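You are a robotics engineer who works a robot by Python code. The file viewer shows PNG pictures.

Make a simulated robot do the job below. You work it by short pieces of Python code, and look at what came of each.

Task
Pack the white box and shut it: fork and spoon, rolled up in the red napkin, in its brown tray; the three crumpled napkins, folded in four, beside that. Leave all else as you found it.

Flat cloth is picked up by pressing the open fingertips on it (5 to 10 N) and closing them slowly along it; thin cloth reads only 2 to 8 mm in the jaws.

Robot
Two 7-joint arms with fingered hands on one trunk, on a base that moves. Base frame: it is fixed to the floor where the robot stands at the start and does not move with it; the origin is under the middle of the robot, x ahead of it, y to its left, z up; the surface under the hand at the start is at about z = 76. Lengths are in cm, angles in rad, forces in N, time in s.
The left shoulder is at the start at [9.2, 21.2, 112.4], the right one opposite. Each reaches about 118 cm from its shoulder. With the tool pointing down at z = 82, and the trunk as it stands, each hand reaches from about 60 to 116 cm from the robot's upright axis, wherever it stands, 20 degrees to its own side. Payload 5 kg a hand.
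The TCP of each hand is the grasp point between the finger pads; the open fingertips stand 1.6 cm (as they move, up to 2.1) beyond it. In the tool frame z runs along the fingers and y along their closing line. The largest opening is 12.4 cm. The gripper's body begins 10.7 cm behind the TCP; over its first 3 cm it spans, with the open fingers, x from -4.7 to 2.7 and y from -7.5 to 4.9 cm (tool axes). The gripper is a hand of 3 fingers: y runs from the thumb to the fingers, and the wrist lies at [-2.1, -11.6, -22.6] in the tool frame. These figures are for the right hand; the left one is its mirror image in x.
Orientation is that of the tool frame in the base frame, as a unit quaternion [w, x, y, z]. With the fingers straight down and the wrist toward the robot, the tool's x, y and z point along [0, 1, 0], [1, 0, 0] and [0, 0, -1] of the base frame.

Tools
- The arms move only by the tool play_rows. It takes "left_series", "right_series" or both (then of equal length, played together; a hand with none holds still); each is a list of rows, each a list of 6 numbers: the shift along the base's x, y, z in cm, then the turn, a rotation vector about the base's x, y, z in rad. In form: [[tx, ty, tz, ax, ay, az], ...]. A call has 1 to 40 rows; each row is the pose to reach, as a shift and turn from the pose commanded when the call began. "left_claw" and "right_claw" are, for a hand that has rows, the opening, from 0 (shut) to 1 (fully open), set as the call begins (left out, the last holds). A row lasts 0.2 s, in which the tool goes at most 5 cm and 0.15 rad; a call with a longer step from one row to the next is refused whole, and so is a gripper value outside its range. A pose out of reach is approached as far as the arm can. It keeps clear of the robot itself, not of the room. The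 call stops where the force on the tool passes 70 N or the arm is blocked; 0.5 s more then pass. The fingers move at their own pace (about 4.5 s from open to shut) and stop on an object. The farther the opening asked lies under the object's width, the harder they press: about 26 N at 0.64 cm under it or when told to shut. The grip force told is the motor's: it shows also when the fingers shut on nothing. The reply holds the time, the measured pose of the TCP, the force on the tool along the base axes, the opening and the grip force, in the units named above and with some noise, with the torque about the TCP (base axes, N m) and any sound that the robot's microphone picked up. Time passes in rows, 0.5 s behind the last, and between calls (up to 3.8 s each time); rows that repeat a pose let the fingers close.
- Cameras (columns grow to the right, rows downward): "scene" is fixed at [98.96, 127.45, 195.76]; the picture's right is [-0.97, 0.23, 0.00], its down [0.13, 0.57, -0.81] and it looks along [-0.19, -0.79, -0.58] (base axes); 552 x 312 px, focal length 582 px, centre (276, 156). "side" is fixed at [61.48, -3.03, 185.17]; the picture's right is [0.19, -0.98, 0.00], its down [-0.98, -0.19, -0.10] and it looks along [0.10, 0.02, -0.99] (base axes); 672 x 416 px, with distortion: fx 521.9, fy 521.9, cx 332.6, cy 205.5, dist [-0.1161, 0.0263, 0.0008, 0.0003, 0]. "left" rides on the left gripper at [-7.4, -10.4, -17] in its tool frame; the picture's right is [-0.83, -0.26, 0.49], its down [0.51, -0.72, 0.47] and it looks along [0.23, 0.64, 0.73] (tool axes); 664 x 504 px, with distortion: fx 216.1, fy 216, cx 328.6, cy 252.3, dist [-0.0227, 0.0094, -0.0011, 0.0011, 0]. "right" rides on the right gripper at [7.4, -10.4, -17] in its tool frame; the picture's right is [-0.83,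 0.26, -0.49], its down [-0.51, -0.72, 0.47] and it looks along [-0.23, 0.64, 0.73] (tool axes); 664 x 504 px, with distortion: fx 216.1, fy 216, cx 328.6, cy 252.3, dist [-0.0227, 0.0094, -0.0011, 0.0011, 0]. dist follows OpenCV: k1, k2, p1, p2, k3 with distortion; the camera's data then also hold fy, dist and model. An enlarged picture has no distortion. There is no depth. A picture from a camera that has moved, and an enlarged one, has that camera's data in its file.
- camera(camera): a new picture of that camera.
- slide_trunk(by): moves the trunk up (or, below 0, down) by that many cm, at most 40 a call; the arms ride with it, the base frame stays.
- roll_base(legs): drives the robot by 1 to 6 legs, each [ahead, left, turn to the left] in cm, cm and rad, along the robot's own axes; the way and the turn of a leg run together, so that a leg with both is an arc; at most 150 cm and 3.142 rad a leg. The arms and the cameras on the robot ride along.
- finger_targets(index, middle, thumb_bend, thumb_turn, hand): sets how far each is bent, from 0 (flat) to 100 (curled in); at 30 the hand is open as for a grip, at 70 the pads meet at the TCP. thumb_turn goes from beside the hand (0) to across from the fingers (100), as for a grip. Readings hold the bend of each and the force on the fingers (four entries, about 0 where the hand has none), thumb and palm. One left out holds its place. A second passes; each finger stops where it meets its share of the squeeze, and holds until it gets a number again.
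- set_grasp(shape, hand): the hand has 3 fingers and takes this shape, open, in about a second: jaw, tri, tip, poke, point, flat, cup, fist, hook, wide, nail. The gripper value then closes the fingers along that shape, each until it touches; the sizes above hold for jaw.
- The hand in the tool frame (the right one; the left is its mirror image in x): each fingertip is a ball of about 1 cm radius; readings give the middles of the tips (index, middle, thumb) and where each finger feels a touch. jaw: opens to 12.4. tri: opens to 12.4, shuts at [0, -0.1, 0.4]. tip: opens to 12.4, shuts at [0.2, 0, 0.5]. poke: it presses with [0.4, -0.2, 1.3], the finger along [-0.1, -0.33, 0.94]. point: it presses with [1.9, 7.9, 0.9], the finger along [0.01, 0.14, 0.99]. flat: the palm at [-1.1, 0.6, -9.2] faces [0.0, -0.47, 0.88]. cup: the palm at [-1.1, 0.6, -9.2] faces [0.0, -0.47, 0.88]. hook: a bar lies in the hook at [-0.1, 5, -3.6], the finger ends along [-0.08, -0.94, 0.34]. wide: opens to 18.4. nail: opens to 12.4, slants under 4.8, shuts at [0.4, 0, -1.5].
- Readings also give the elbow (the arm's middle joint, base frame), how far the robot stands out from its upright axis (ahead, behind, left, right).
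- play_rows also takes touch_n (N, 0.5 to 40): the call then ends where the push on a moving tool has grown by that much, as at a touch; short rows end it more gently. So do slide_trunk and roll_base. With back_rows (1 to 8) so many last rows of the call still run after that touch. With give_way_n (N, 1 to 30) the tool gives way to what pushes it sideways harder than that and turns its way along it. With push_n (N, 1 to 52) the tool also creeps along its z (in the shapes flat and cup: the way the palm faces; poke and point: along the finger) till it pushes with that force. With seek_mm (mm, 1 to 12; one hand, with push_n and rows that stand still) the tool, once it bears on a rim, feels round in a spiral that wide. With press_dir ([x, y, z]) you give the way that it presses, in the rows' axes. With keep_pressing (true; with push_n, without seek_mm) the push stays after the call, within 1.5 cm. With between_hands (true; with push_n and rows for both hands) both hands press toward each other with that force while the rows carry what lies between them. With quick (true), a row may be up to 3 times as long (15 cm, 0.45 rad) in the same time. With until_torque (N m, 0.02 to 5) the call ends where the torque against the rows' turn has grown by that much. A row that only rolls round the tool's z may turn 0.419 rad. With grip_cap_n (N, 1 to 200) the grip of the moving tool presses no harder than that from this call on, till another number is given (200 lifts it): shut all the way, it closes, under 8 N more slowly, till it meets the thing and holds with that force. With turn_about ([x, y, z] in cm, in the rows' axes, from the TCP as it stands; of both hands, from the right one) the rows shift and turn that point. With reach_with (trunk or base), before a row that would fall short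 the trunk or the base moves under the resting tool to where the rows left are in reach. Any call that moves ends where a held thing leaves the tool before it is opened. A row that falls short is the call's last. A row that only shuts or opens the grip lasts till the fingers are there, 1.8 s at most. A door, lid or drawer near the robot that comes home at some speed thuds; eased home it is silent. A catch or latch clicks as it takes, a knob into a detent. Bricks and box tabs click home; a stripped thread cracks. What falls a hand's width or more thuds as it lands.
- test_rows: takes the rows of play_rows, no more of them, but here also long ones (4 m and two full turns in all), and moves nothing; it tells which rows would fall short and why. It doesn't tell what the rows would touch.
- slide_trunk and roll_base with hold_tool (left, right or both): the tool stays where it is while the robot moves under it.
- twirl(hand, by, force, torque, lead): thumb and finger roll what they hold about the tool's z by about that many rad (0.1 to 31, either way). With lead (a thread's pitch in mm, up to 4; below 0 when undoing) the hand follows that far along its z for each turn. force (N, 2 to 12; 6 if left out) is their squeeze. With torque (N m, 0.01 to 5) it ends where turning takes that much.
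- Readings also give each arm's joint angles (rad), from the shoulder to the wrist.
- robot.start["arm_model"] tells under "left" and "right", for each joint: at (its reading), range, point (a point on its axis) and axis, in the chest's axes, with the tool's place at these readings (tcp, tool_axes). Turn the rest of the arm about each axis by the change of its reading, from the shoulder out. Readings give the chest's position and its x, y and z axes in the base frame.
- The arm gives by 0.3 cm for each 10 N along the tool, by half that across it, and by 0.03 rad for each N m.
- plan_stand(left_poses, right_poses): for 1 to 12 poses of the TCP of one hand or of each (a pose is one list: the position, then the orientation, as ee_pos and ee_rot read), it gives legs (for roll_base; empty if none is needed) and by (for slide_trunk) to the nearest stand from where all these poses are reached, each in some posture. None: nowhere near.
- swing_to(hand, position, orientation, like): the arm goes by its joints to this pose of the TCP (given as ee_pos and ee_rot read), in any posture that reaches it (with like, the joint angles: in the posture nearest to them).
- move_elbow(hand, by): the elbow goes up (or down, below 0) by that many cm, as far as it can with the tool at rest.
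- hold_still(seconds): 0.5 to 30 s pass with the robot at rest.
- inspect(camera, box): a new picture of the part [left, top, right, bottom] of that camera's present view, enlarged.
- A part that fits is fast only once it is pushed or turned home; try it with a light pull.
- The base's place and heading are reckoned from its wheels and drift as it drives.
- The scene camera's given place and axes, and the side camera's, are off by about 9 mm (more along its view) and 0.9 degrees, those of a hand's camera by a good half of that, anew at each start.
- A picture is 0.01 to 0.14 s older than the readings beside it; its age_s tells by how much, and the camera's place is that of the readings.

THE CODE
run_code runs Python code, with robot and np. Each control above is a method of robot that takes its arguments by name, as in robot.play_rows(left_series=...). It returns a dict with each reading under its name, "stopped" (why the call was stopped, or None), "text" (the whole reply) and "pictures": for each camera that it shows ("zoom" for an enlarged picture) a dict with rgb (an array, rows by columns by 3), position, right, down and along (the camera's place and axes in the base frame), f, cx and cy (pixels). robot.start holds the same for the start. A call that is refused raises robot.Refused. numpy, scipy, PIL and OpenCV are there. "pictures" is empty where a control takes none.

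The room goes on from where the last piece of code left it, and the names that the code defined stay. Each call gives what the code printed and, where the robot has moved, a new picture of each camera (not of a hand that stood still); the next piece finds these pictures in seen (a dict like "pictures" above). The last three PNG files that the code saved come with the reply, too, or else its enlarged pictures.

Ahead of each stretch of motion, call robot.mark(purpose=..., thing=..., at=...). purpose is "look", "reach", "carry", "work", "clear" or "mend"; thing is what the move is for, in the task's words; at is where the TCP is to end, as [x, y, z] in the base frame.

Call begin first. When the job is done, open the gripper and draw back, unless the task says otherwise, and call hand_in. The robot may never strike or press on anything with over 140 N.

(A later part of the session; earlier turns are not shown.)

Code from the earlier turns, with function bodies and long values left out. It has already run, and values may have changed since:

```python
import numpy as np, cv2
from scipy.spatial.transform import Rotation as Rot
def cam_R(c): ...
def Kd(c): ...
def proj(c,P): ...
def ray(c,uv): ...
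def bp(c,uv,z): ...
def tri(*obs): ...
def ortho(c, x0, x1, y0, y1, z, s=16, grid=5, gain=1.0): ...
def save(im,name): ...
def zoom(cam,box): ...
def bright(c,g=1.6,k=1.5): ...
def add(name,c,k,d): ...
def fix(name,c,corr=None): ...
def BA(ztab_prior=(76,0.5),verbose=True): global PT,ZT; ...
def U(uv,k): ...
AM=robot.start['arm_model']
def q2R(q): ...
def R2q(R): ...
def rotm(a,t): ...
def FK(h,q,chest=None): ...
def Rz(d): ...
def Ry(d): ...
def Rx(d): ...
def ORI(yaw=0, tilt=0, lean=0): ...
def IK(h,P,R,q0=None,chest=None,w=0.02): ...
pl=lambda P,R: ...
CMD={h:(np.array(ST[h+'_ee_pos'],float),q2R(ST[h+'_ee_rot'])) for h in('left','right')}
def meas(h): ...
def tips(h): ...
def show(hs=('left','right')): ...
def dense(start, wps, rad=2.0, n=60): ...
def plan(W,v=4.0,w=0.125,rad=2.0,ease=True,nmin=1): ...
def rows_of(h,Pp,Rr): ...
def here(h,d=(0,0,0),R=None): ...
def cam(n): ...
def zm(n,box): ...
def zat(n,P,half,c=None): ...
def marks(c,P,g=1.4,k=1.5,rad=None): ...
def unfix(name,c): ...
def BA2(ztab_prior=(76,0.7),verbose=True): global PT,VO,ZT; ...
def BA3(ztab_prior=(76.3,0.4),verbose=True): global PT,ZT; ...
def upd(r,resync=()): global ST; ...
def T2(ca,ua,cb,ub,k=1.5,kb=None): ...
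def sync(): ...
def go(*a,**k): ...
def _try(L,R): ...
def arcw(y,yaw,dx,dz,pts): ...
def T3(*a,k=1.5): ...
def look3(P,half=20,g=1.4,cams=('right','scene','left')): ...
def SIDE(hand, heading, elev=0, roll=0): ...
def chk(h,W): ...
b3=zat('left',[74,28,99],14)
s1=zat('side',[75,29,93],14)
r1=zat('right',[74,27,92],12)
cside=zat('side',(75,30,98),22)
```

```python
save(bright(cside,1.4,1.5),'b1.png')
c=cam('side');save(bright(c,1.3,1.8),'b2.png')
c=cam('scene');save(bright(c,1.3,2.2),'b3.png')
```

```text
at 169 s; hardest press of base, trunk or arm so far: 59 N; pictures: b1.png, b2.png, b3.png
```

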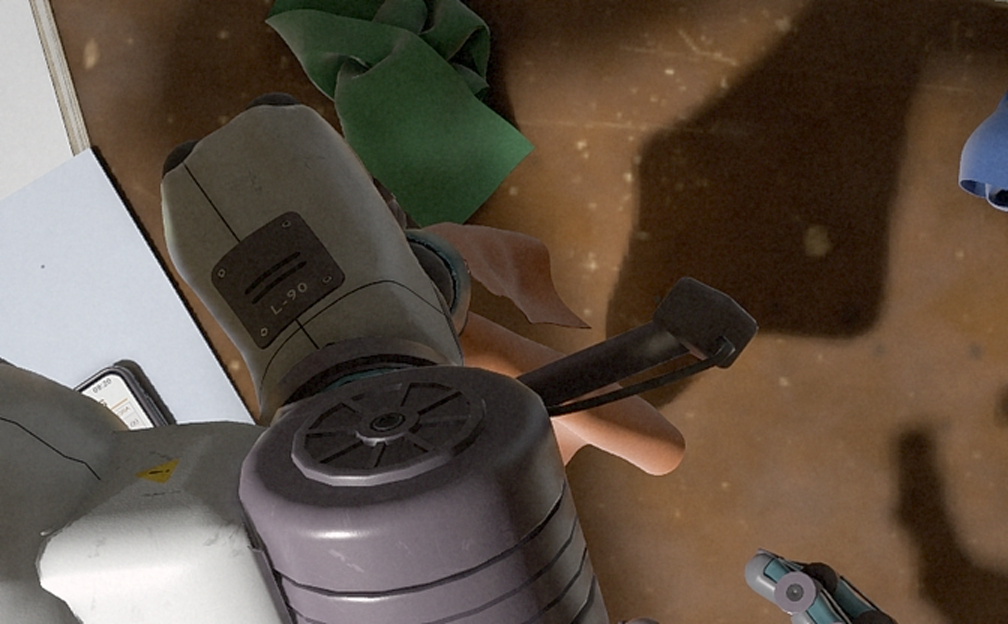

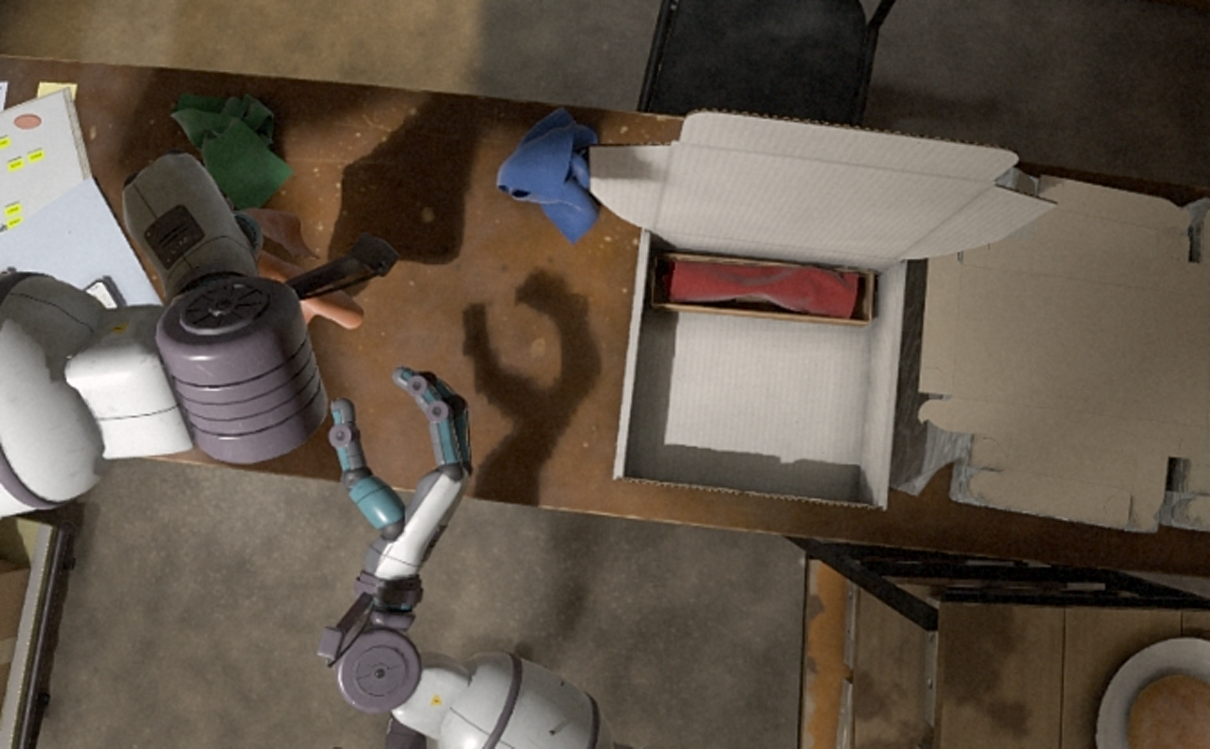

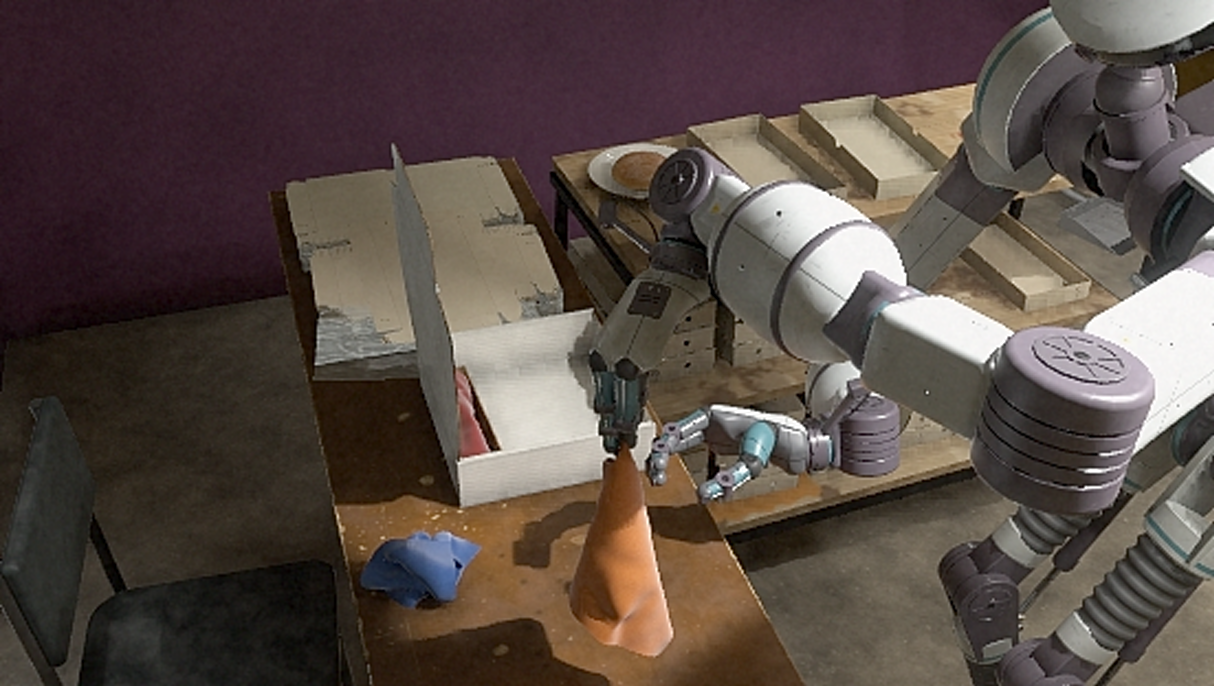

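```python
W=[((70,16.5,95.5),SIDE('right',58,-3,-10)),((76,20,94.7),SIDE('right',75,-5,-18))]
chk('right',W+[((77,30.4,94),SIDE('right',75,-5,-18))])
robot.mark(purpose='reach',thing='orange napkin corner',at=[77,30.4,94])
r=go(R=W,v=2.5,w=0.12,rad=3)
cs=look3((76,29,94),12,cams=('right','left','side'))
```

```text
right [70.  16.5 95.5] [ 0.92  0.64 -1.07  2.02 -0.83 -0.73  2.9 ] 0.0 [[27.0, -36.0, 91.0], [49.0, 3.0, 93.0]]
right [76.  20.  94.7] [ 0.95  0.54 -0.9   1.75 -1.02 -0.17  2.99] 0.0 [[29.0, -31.0, 90.0], [60.0, 1.0, 91.0]]
right [77.  30.4 94. ] [ 1.03  0.37 -1.01  1.64 -0.99 -0.26  2.91] 0.0 [[34.0, -24.0, 89.0], [61.0, 11.0, 90.0]]
t 171.2 stopped None
right P [75.97, 19.98, 94.65] cmd [76.  20.  94.7] rerr [-0.001 -0.006 -0.001] F [0.4, 0.5, -0.6] w 4.61 g 0.1 ff [0.1, 0.0, 0.1, 0.0, 0.0, 0.0] el [27.32, -29.1, 87.3]
  > right joints allow a turn about the tool's z of: [3.491, -6.283]
  > hardest press of base, trunk or arm so far: 59 N
  > stops so far: 1
at 172 s; hardest press of base, trunk or arm so far: 59 N; pictures: scene, right, side, a1.png, a2.png, a3.png
```

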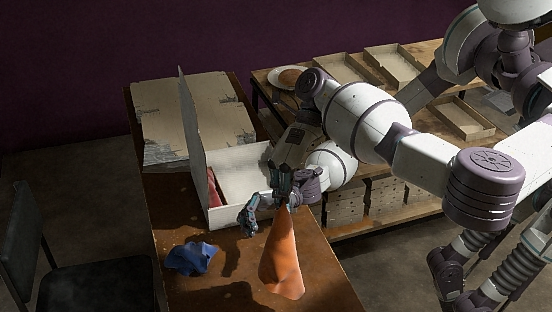

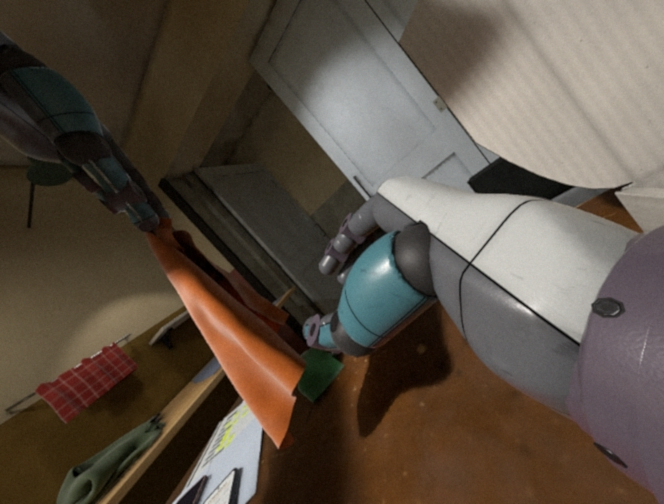

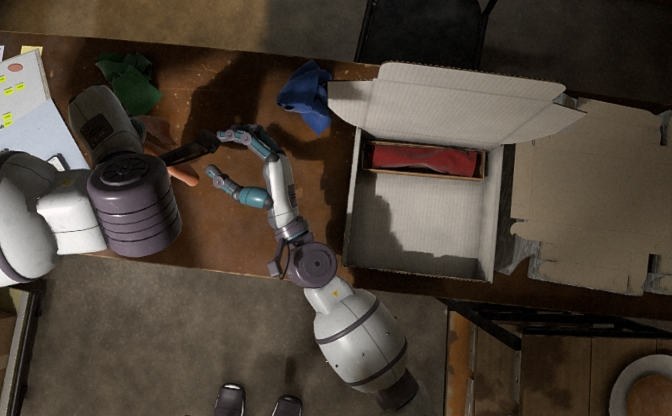

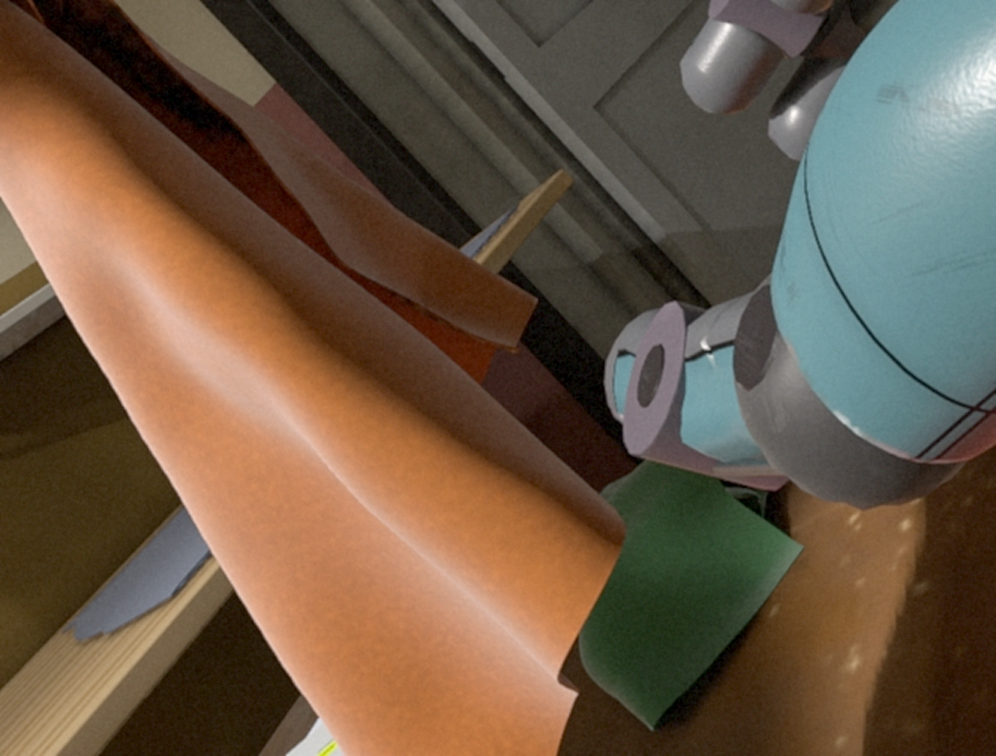

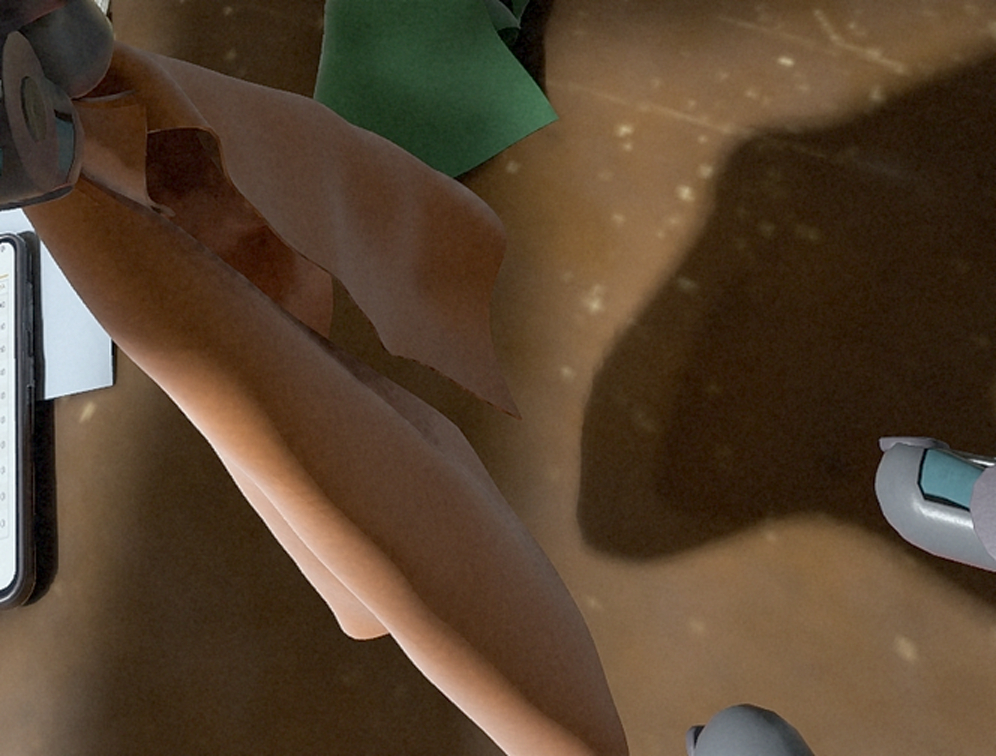

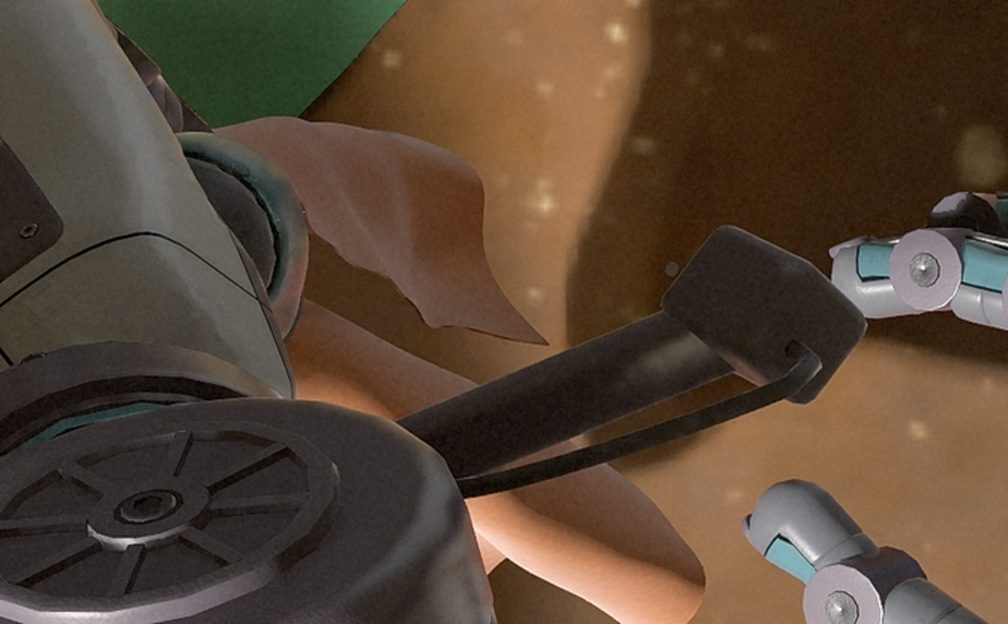

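```python
cr,cl,csd=cs
print('C1',T3((cr,(517,349)),(cl,(521,419)),(csd,(550,345))))
print('C1 rl',T3((cr,(517,349)),(cl,(521,419))))
print('bulge',T3((cr,(537,299)),(cl,(505,245)),(csd,(482,185))))
print('edge',T3((cr,(412,300)),(cl,(392,353)),(csd,(432,326))))
print('near flap end',T3((cr,(622,540)),(csd,(705,585))))
print(tips('right'))
print([T3((cl,(905,500)),(csd,(860,285))), T3((cl,(752,755)),(csd,(792,520)))])
```

```text
C1 (array([75.55, 27.8 , 94.51]), [array([-5.4,  4.1]), array([ 3. , -1.7]), array([ 2.8, -1.3])])
C1 rl (array([75.58, 27.74, 94.51]), [array([-4.2,  2.8]), array([ 4.8, -1.3])])
bulge (array([79.1 , 30.38, 94.32]), [array([-5.1,  4. ]), array([ 2.7, -4.4]), array([4.4, 1.1])])
edge (array([75.18, 29.73, 97.03]), [array([-18.1,  11.8]), array([12.3, -4.4]), array([ 6.3, -4.3])])
near flap end (array([70.9 , 23.33, 91.93]), [array([-8.7,  8.3]), array([ 6.2, -5. ])])
[[78.86819485 19.92379168 96.34148078]
 [79.62087106 19.58917284 94.30751698]
 [72.93355348 21.14957744 93.47774526]]
[(array([78.7 , 21.16, 92.85]), [array([ 1.3, -3.5]), array([-0.5,  2.8])]), (array([72.68, 21.72, 92.19]), [array([1.8, 0.3]), array([-1.3,  0.3])])]
at 172 s; hardest press of base, trunk or arm so far: 59 N; pictures: none, as the robot has not moved
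```

```python
Rr=SIDE('right',75,-5,-24)
r=go(R=[((76.9,25,95.3),Rr),((76.7,29.3,95.6),Rr)],rc=4.0,v=1.5,rad=2)
cs=look3((76,29,95),9,cams=('right','left','side'))
print(tips('right'))
```

```text
t 173.6 stopped None
right P [76.75, 29.31, 95.67] cmd [76.7 29.3 95.6] rerr [ 0.003  0.    -0.002] F [0.5, 0.4, -0.2] w 3.87 g 0.1 ff [0.0, 0.0, 0.1, 0.1, 0.0, 0.1] el [29.28, -20.41, 84.99]
  > right joints allow a turn about the tool's z of: [3.491, -5.411]
  > hardest press of base, trunk or arm so far: 59 N
  > stops so far: 1
[[79.26032514 29.25943796 97.50608582]
 [80.08292838 28.88935731 95.45541173]
 [74.1013479  30.3382089  94.36388802]]
at 175 s; hardest press of base, trunk or arm so far: 59 N; pictures: scene, right, side, a1.png, a2.png, a3.png
```

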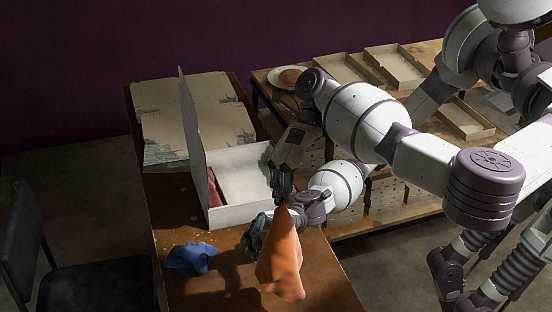

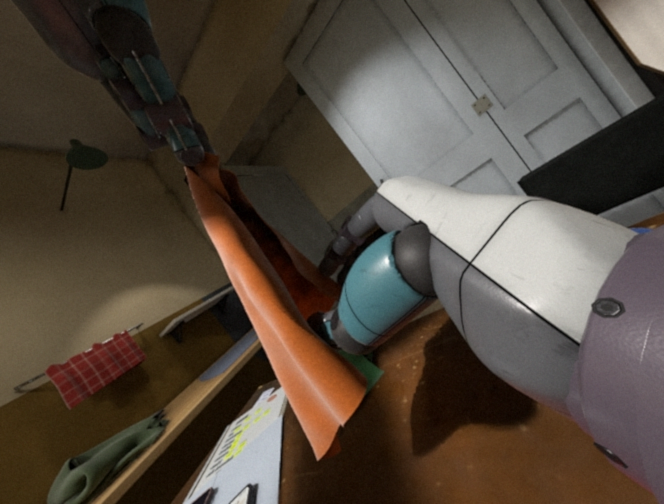

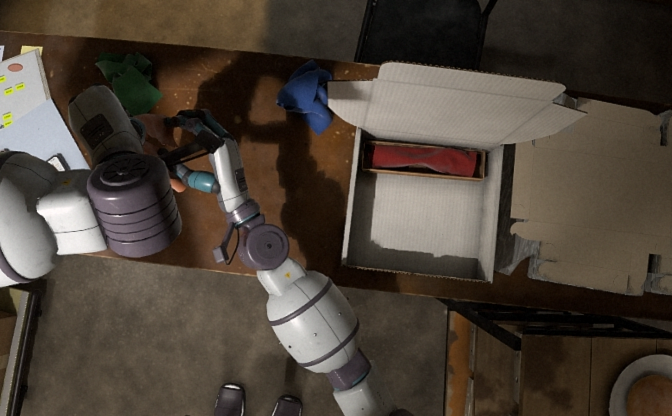

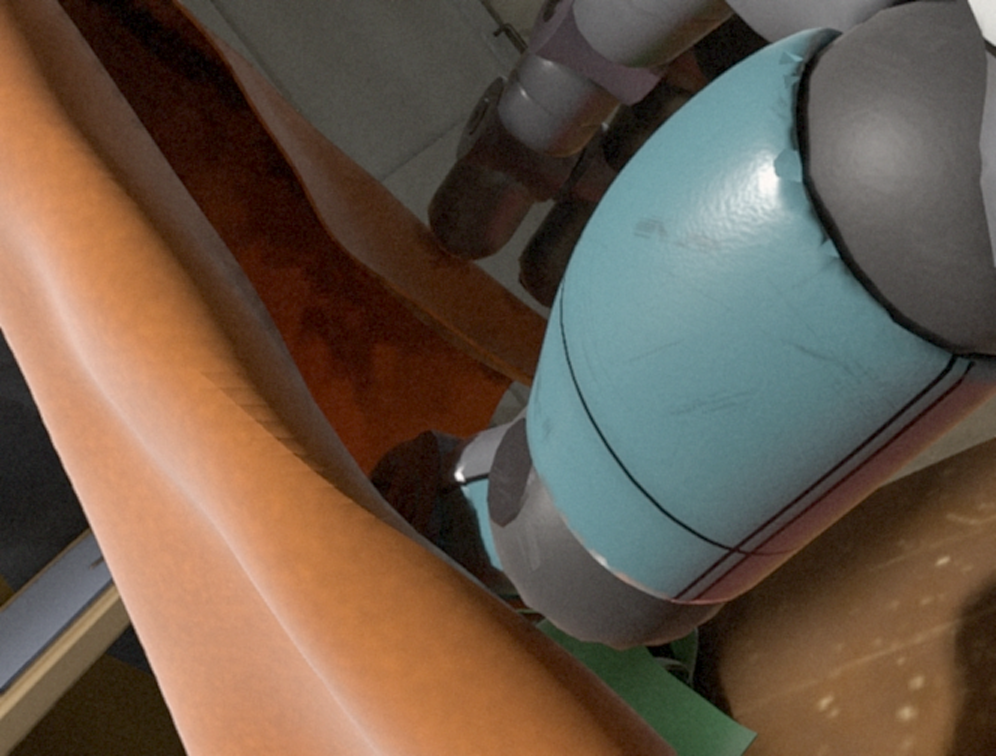

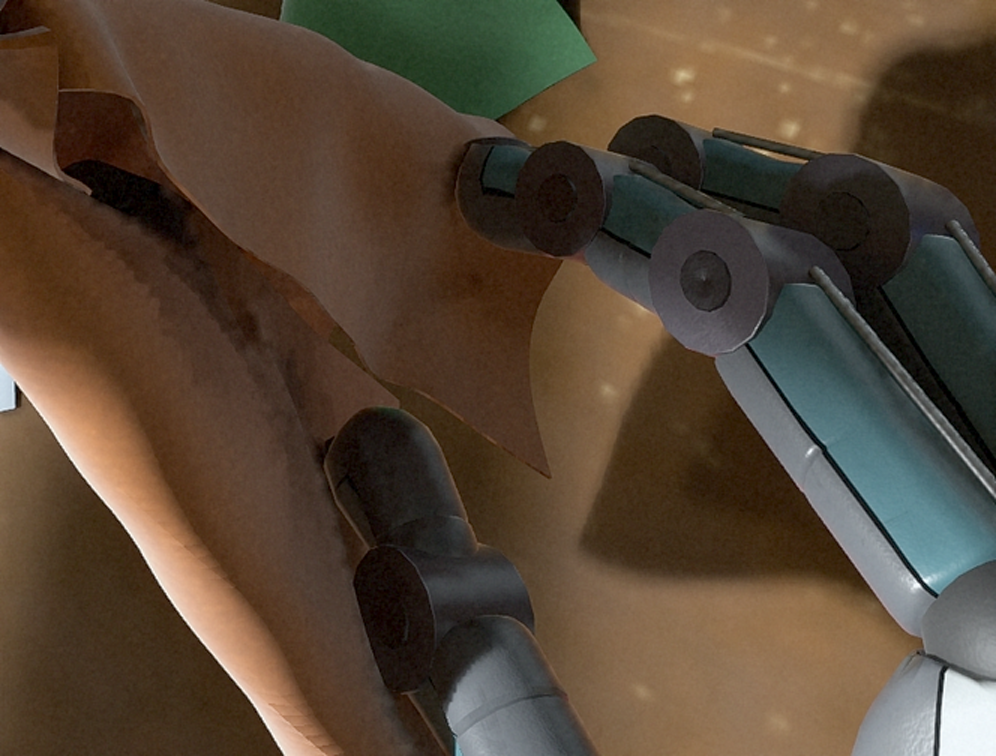

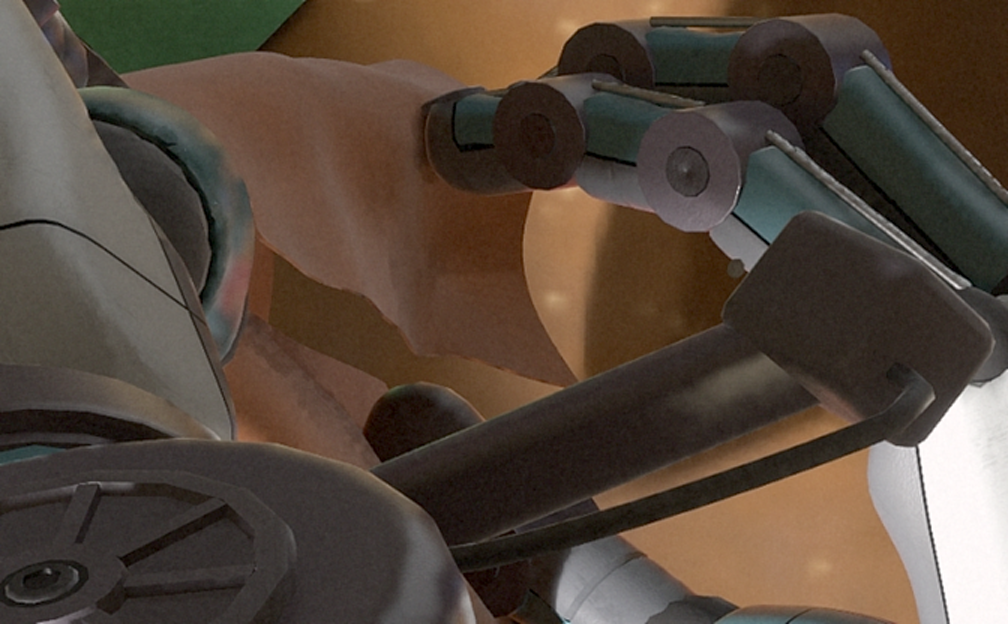

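```python
r=go(R=[here('right',(-0.15,-0.3,-0.1))],rc=0,nmin=8,grip_cap_n=22)
cs=look3((76,29,95),9,cams=('right','left','side'))
print(tips('right'))
```

```text
t 178.1 stopped None
right P [76.53, 29.01, 95.48] cmd [76.55 29.   95.5 ] rerr [ 0. -0. -0.] F [0.4, 0.4, -0.1] w 0.0 g 21.8 ff [0.0, 0.1, 0.2, 0.1, 0.0, 0.0] el [29.0, -20.6, 84.9]
  > right joints allow a turn about the tool's z of: [3.491, -5.411]
  > hardest press of base, trunk or arm so far: 59 N
  > stops so far: 1
[[76.60285322 29.55825939 96.38961753]
 [77.30967566 29.13379885 94.07185238]
 [75.85160336 29.60972106 95.12855633]]
at 179 s; hardest press of base, trunk or arm so far: 59 N; pictures: scene, right, side, a1.png, a2.png, a3.png
```

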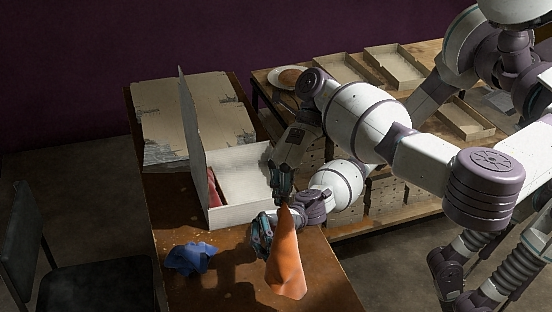

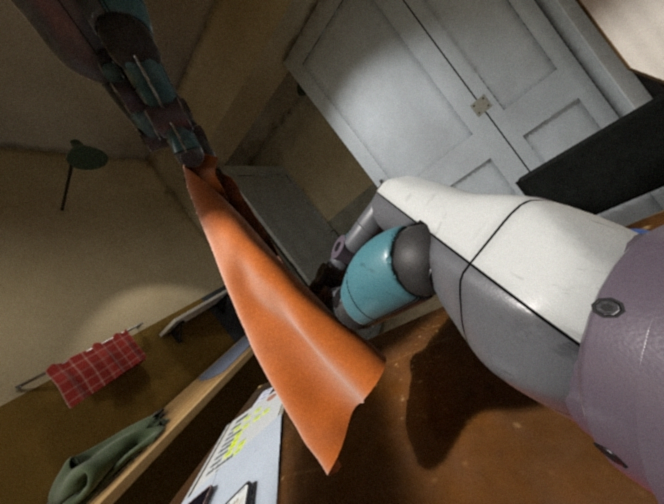

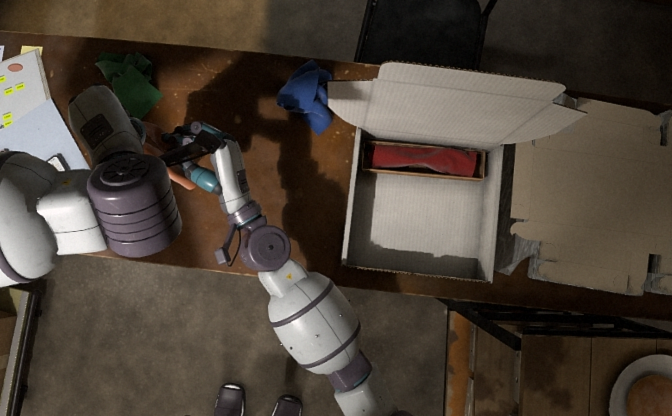

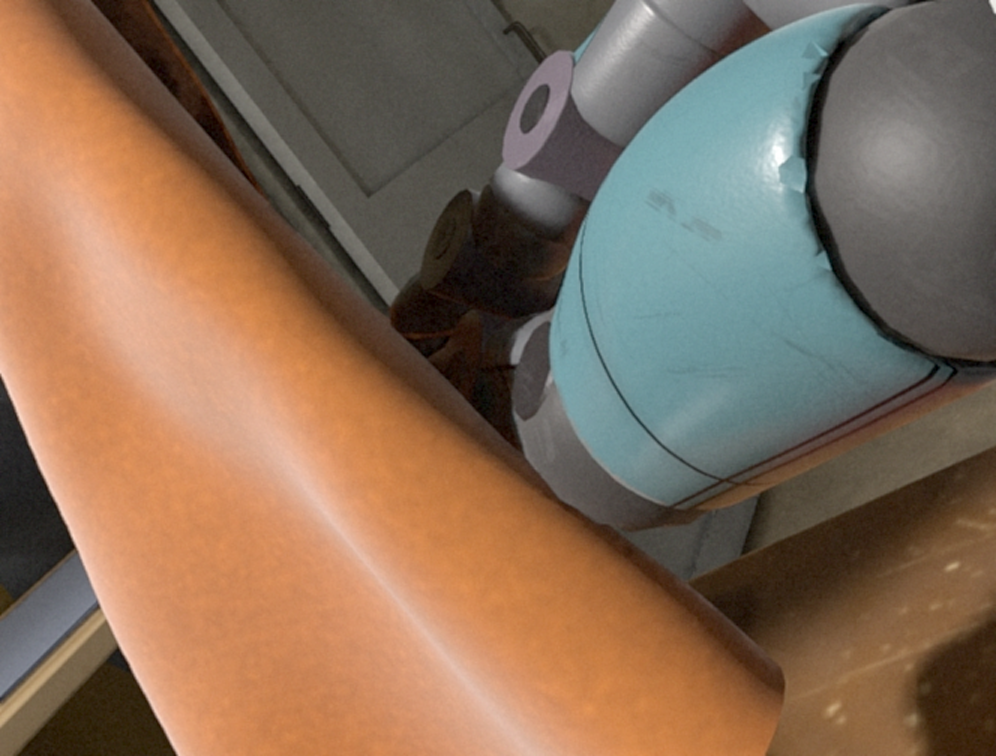

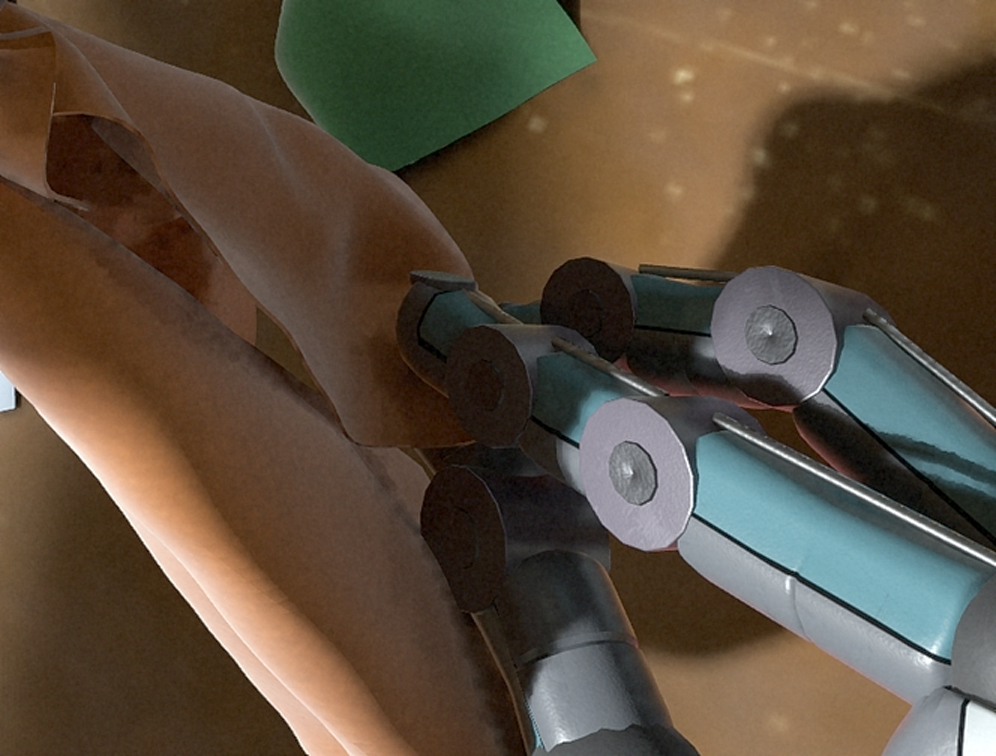

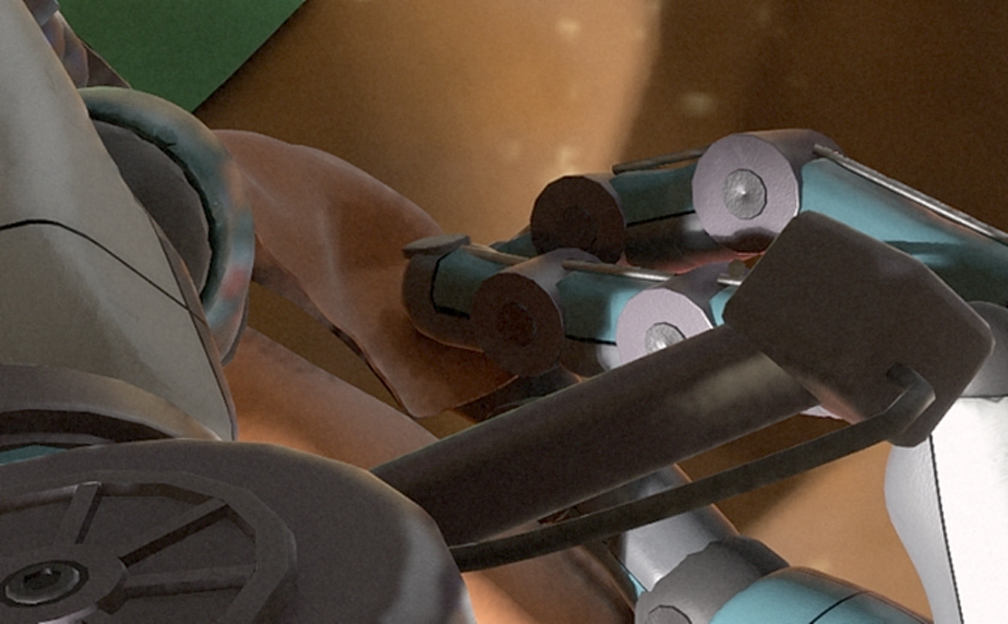

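```python
from scipy.spatial.transform import Slerp
SPH=[((7.4,-10.4,-17),2.6),((4,-10.5,-19.5),2),((-1,-1,-10),4.2),((-0.5,4.3,-5),2.8),((0.5,-4,-6),2.6),((-2.1,-11.6,-22.6),7),((-1.5,-6,-16),4),((-0.3,0,-0.5),2.2)]
def spheres(h,P,R):
    m=np.array([1,1,1.]) if h=='right' else np.array([-1,1,1.])
    return [(np.array(P)+R@(np.array(c)*m),r) for c,r in SPH]
def gap(Lp,Rp):
    a=spheres('left',*Lp);b=spheres('right',*Rp)
    return min((round(np.linalg.norm(p-q)-r-s,1),i,j) for i,(p,r) in enumerate(a) for j,(q,s) in enumerate(b))
def sl(A,B,t): return Slerp([0,1],Rot.from_matrix([A,B]))(t).as_matrix()
PL0,RL0=CMD['left'];PR0,RR0=CMD['right']
d0=PR0-PL0;D=np.linalg.norm(d0);print(D)
PL1=np.array([65,33.5,104.]);RL1=ORI(-20,15);RR1=ORI(20,15)
WL=[];WR=[]
for t in np.linspace(0,1,7)[1:]:
    u=(1-t)*d0/D+t*np.array([0,-1,0]);u/=np.linalg.norm(u)
    p=PL0+(PL1-PL0)*np.array([t,t,t**1.5])
    WL.append((p,sl(RL0,RL1,t)));WR.append((p+u*(D-0.6*np.sin(np.pi*t)-0.2*t),sl(RR0,RR1,t)))
    print(p.round(1),WR[-1][0].round(1),gap(WL[-1],WR[-1]))
chk('left',WL);chk('right',WR)
print(AM['right']['range'])
r=go(L=WL,R=WR,v=2.2,w=0.12,rad=1,test=True)
```

```text
16.681330882156846
[ 72.5  30.5 111.4] [74.9 26.5 95.8] (np.float64(12.1), 7, 3)
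[ 71.   31.1 110.4] [73.2 23.3 96.5] (np.float64(12.0), 7, 3)
[ 69.5  31.7 109.1] [71.2 20.1 98.3] (np.float64(10.7), 0, 0)
[ 68.   32.3 107.6] [ 69.1  17.9 100.7] (np.float64(7.9), 0, 0)
[ 66.5  32.9 105.9] [ 67.   17.  102.8] (np.float64(7.0), 0, 0)
[ 65.   33.5 104. ] [ 65.  17. 104.] (np.float64(7.3), 0, 0)
left [ 72.5  30.5 111.4] [ 2.22  0.74 -1.7   2.05  0.92 -1.87  1.94] 0.0 [[44.0, 63.0, 133.0], [59.0, 21.0, 131.0]]
left [ 71.   31.1 110.4] [ 2.22  0.85 -1.72  2.16  0.84 -1.71  1.8 ] 0.0 [[40.0, 67.0, 132.0], [56.0, 25.0, 130.0]]
left [ 69.5  31.7 109.1] [ 2.21  0.96 -1.74  2.24  0.77 -1.52  1.64] 0.0 [[37.0, 70.0, 131.0], [53.0, 29.0, 128.0]]
left [ 68.   32.3 107.6] [ 2.2   1.07 -1.76  2.3   0.73 -1.31  1.47] 0.0 [[32.0, 73.0, 130.0], [51.0, 33.0, 127.0]]
left [ 66.5  32.9 105.9] [ 2.18  1.17 -1.79  2.32  0.73 -1.07  1.27] 0.0 [[28.0, 76.0, 129.0], [50.0, 37.0, 125.0]]
left [ 65.   33.5 104. ] [ 2.17  1.26 -1.83  2.31  0.79 -0.84  1.03] 0.0 [[25.0, 77.0, 128.0], [50.0, 41.0, 123.0]]
right [74.9 26.5 95.8] [ 1.11  0.52 -1.07  1.81 -0.47 -0.32  2.29] 0.0 [[35.0, -30.0, 93.0], [59.0, 6.0, 96.0]]
right [73.2 23.3 96.5] [ 1.35  0.67 -1.3   1.94 -0.2  -0.5   2.11] 0.0 [[39.0, -36.0, 102.0], [58.0, 4.0, 101.0]]
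right [71.2 20.1 98.3] [ 1.57  0.75 -1.47  2.06  0.06 -0.67  1.9 ] 0.0 [[41.0, -39.0, 110.0], [56.0, 2.0, 107.0]]
right [ 69.1  17.9 100.7] [ 1.76  0.77 -1.57  2.16  0.3  -0.85  1.7 ] 0.0 [[42.0, -40.0, 117.0], [54.0, 3.0, 114.0]]
right [ 67.   17.  102.8] [ 1.92  0.73 -1.63  2.22  0.49 -1.06  1.54] 0.0 [[45.0, -39.0, 122.0], [52.0, 5.0, 119.0]]
right [ 65.  17. 104.] [ 2.04  0.64 -1.67  2.23  0.63 -1.27  1.43] 0.0 [[47.0, -35.0, 126.0], [50.0, 9.0, 123.0]]
[[-1.15192, 2.96706], [-0.40143, 2.56563], [-2.56563, 2.56563], [0.03491, 2.51327], [-2.86234, 2.86234], [-2.00713, 2.00713], [-3.00197, 3.00197]]
13 rows: every row is in reach
left fingertips at the last pose, as now bent (base frame): [[65.3, 32.9, 103.6], [63.4, 35.4, 110.8], [64.6, 34.3, 103.4]]
right fingertips at the last pose, as now bent (base frame): [[65.1, 18.0, 103.6], [65.7, 15.7, 103.6], [64.3, 16.8, 103.4]]
at 179 s; hardest press of base, trunk or arm so far: 59 N; pictures: scene, side
```

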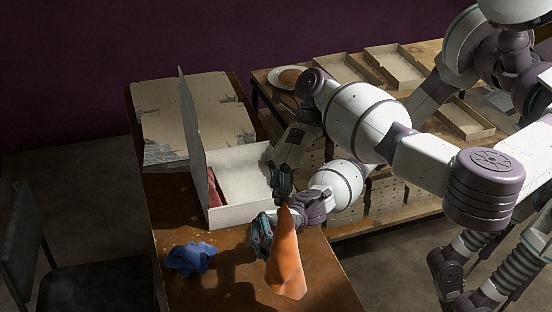

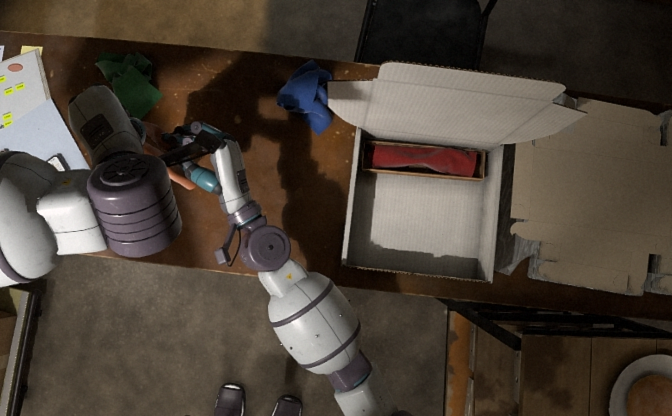

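```python
robot.mark(purpose='work',thing='orange napkin',at=[65,25,104])
r=go(L=WL,R=WR,v=2.0,w=0.11,rad=1)
cs=look3((65,25,94),22,cams=('right','scene','left'))
```

```text
t 182.2 stopped None
left P [65.03, 33.52, 104.0] cmd [ 65.   33.5 104. ] rerr [ 0.004 -0.005 -0.   ] F [-0.8, 0.0, 0.0] w 0.0 g 22.2 ff [0.0, 0.0, 0.0, 0.1, 0.1, 0.0] el [24.61, 77.39, 128.0]
right P [64.93, 16.99, 103.99] cmd [ 65.    17.02 104.  ] rerr [-0.     0.007  0.002] F [0.3, 0.3, -0.2] w 0.0 g 21.7 ff [0.0, 0.1, 0.0, 0.0, 0.1, 0.0] el [47.41, -34.11, 131.99]
  > left joints allow a turn about the tool's z of: [3.84, -1.92]
  > right joints allow a turn about the tool's z of: [1.571, -0.873]
  > hardest press of base, trunk or arm so far: 59 N
  > stops so far: 1
at 184 s; hardest press of base, trunk or arm so far: 59 N; pictures: scene, right, left, side, a1.png, a2.png, a3.png
```

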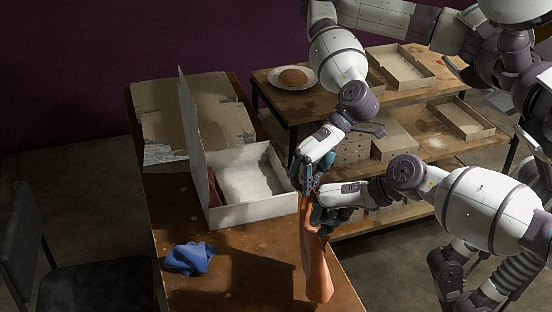

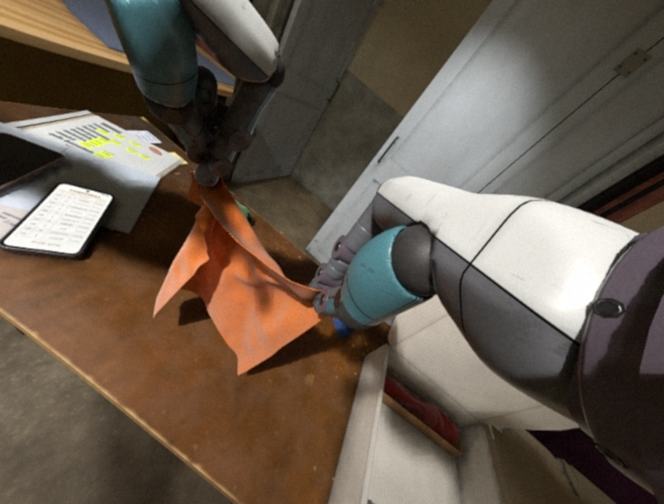

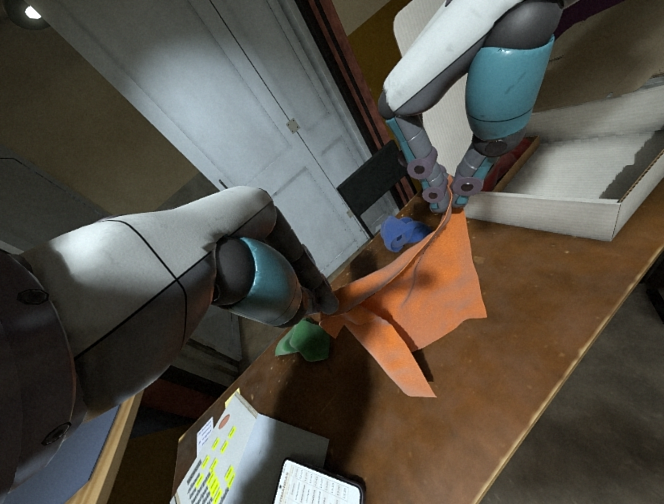

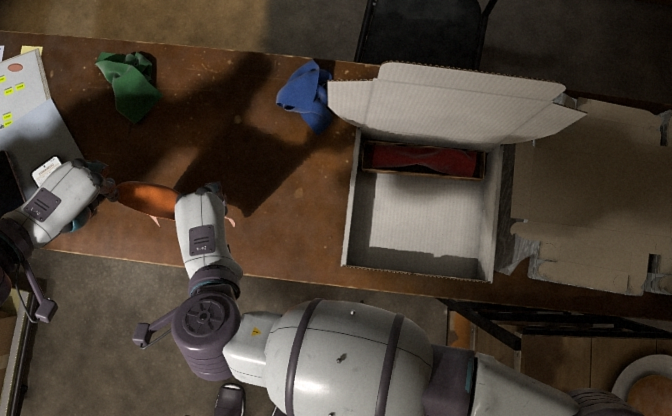

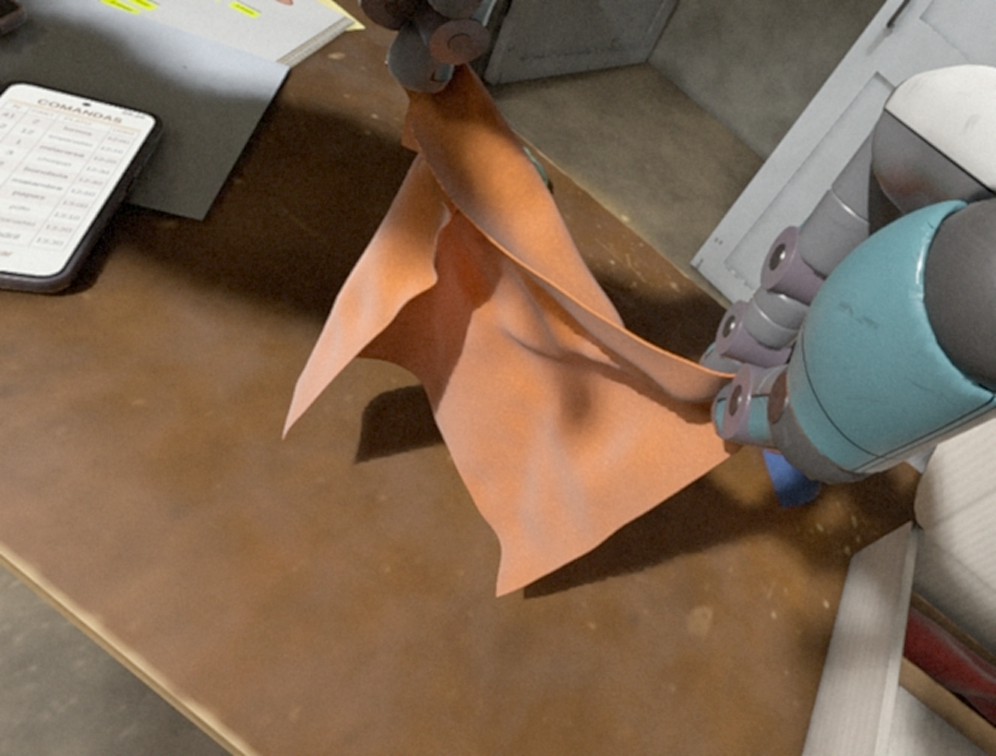

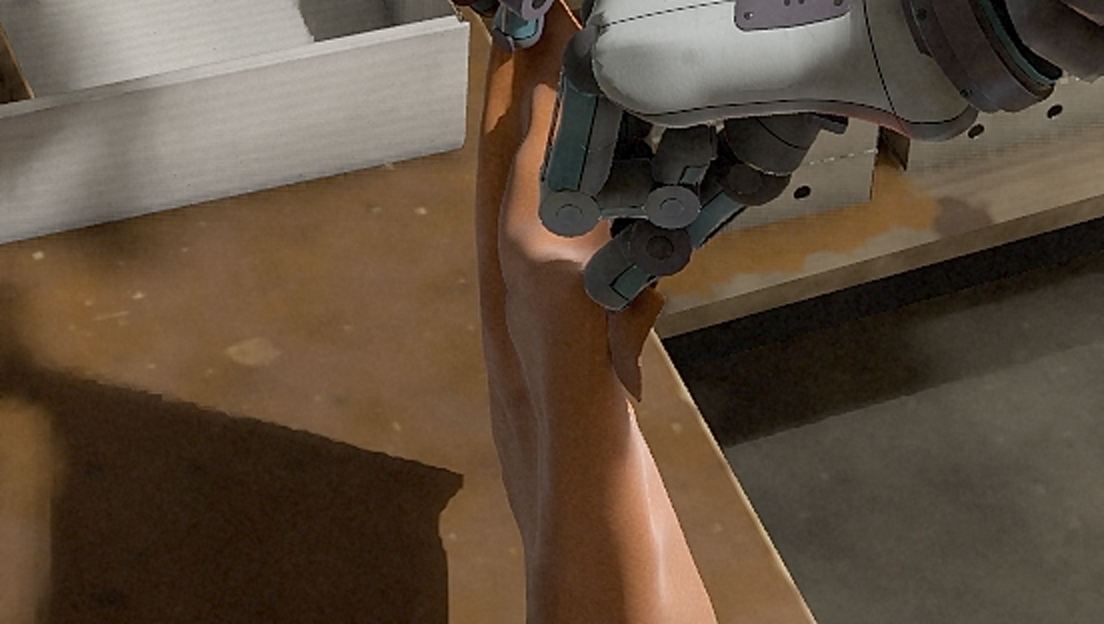

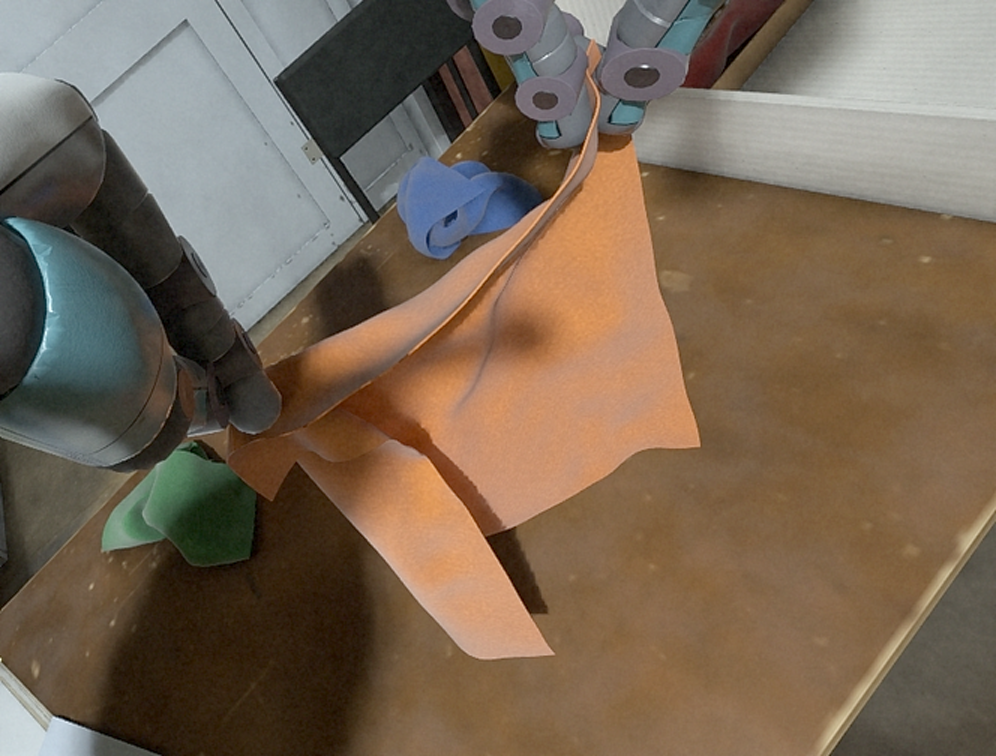

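```python
cr,csc,cl=cs
print('D',T3((cr,(497,597)),(cl,(700,446))))
print('C2',T3((cr,(283,438)),(cl,(553,655))))
print('A',T3((cr,(402,147)),(cl,(273,500))), tri((cl,U((273,500),1.5)),(csc,U((640,402),2))))
print('C1',bp(cl,U((594,40),1.5),106))
print('bottom mid',T3((cr,(425,385)),(cl,(510,527))))
print(tips('left'),tips('right'))
cs2=look3((65,33,101),8,cams=('right','scene','left'))
```

```text
D (array([62.81, 18.6 , 82.24]), [array([-6.7,  6.6]), array([-7.3, -6. ])])
C2 (array([60.38, 31.54, 83.97]), [array([-9.2,  5.7]), array([-7.2, -8.8])])
A (array([66.94, 35.96, 97.11]), [array([-9.3,  5.8]), array([-6.5, -9.5])]) (array([64.75, 35.37, 98.92]), [array([ 0. , -4.9]), array([2.9, 2.3])])
C1 [[ 63.18325675  17.25738538 106.        ]]
bottom mid (array([64.45, 28.82, 87.74]), [array([-15.3,   9.2]), array([-11.2, -14.9])])
[[ 64.31583898  33.08971104 103.7505497 ]
 [ 63.51345008  35.31221587 110.85102464]
 [ 65.30955527  34.53622355 103.8993096 ]] [[ 65.06067411  18.1039435  103.59724798]
 [ 65.68383854  15.73346641 103.64525258]
 [ 64.25367409  16.57268331 103.52801511]]
at 185 s; hardest press of base, trunk or arm so far: 59 N; pictures: a1.png, a2.png, a3.png
```

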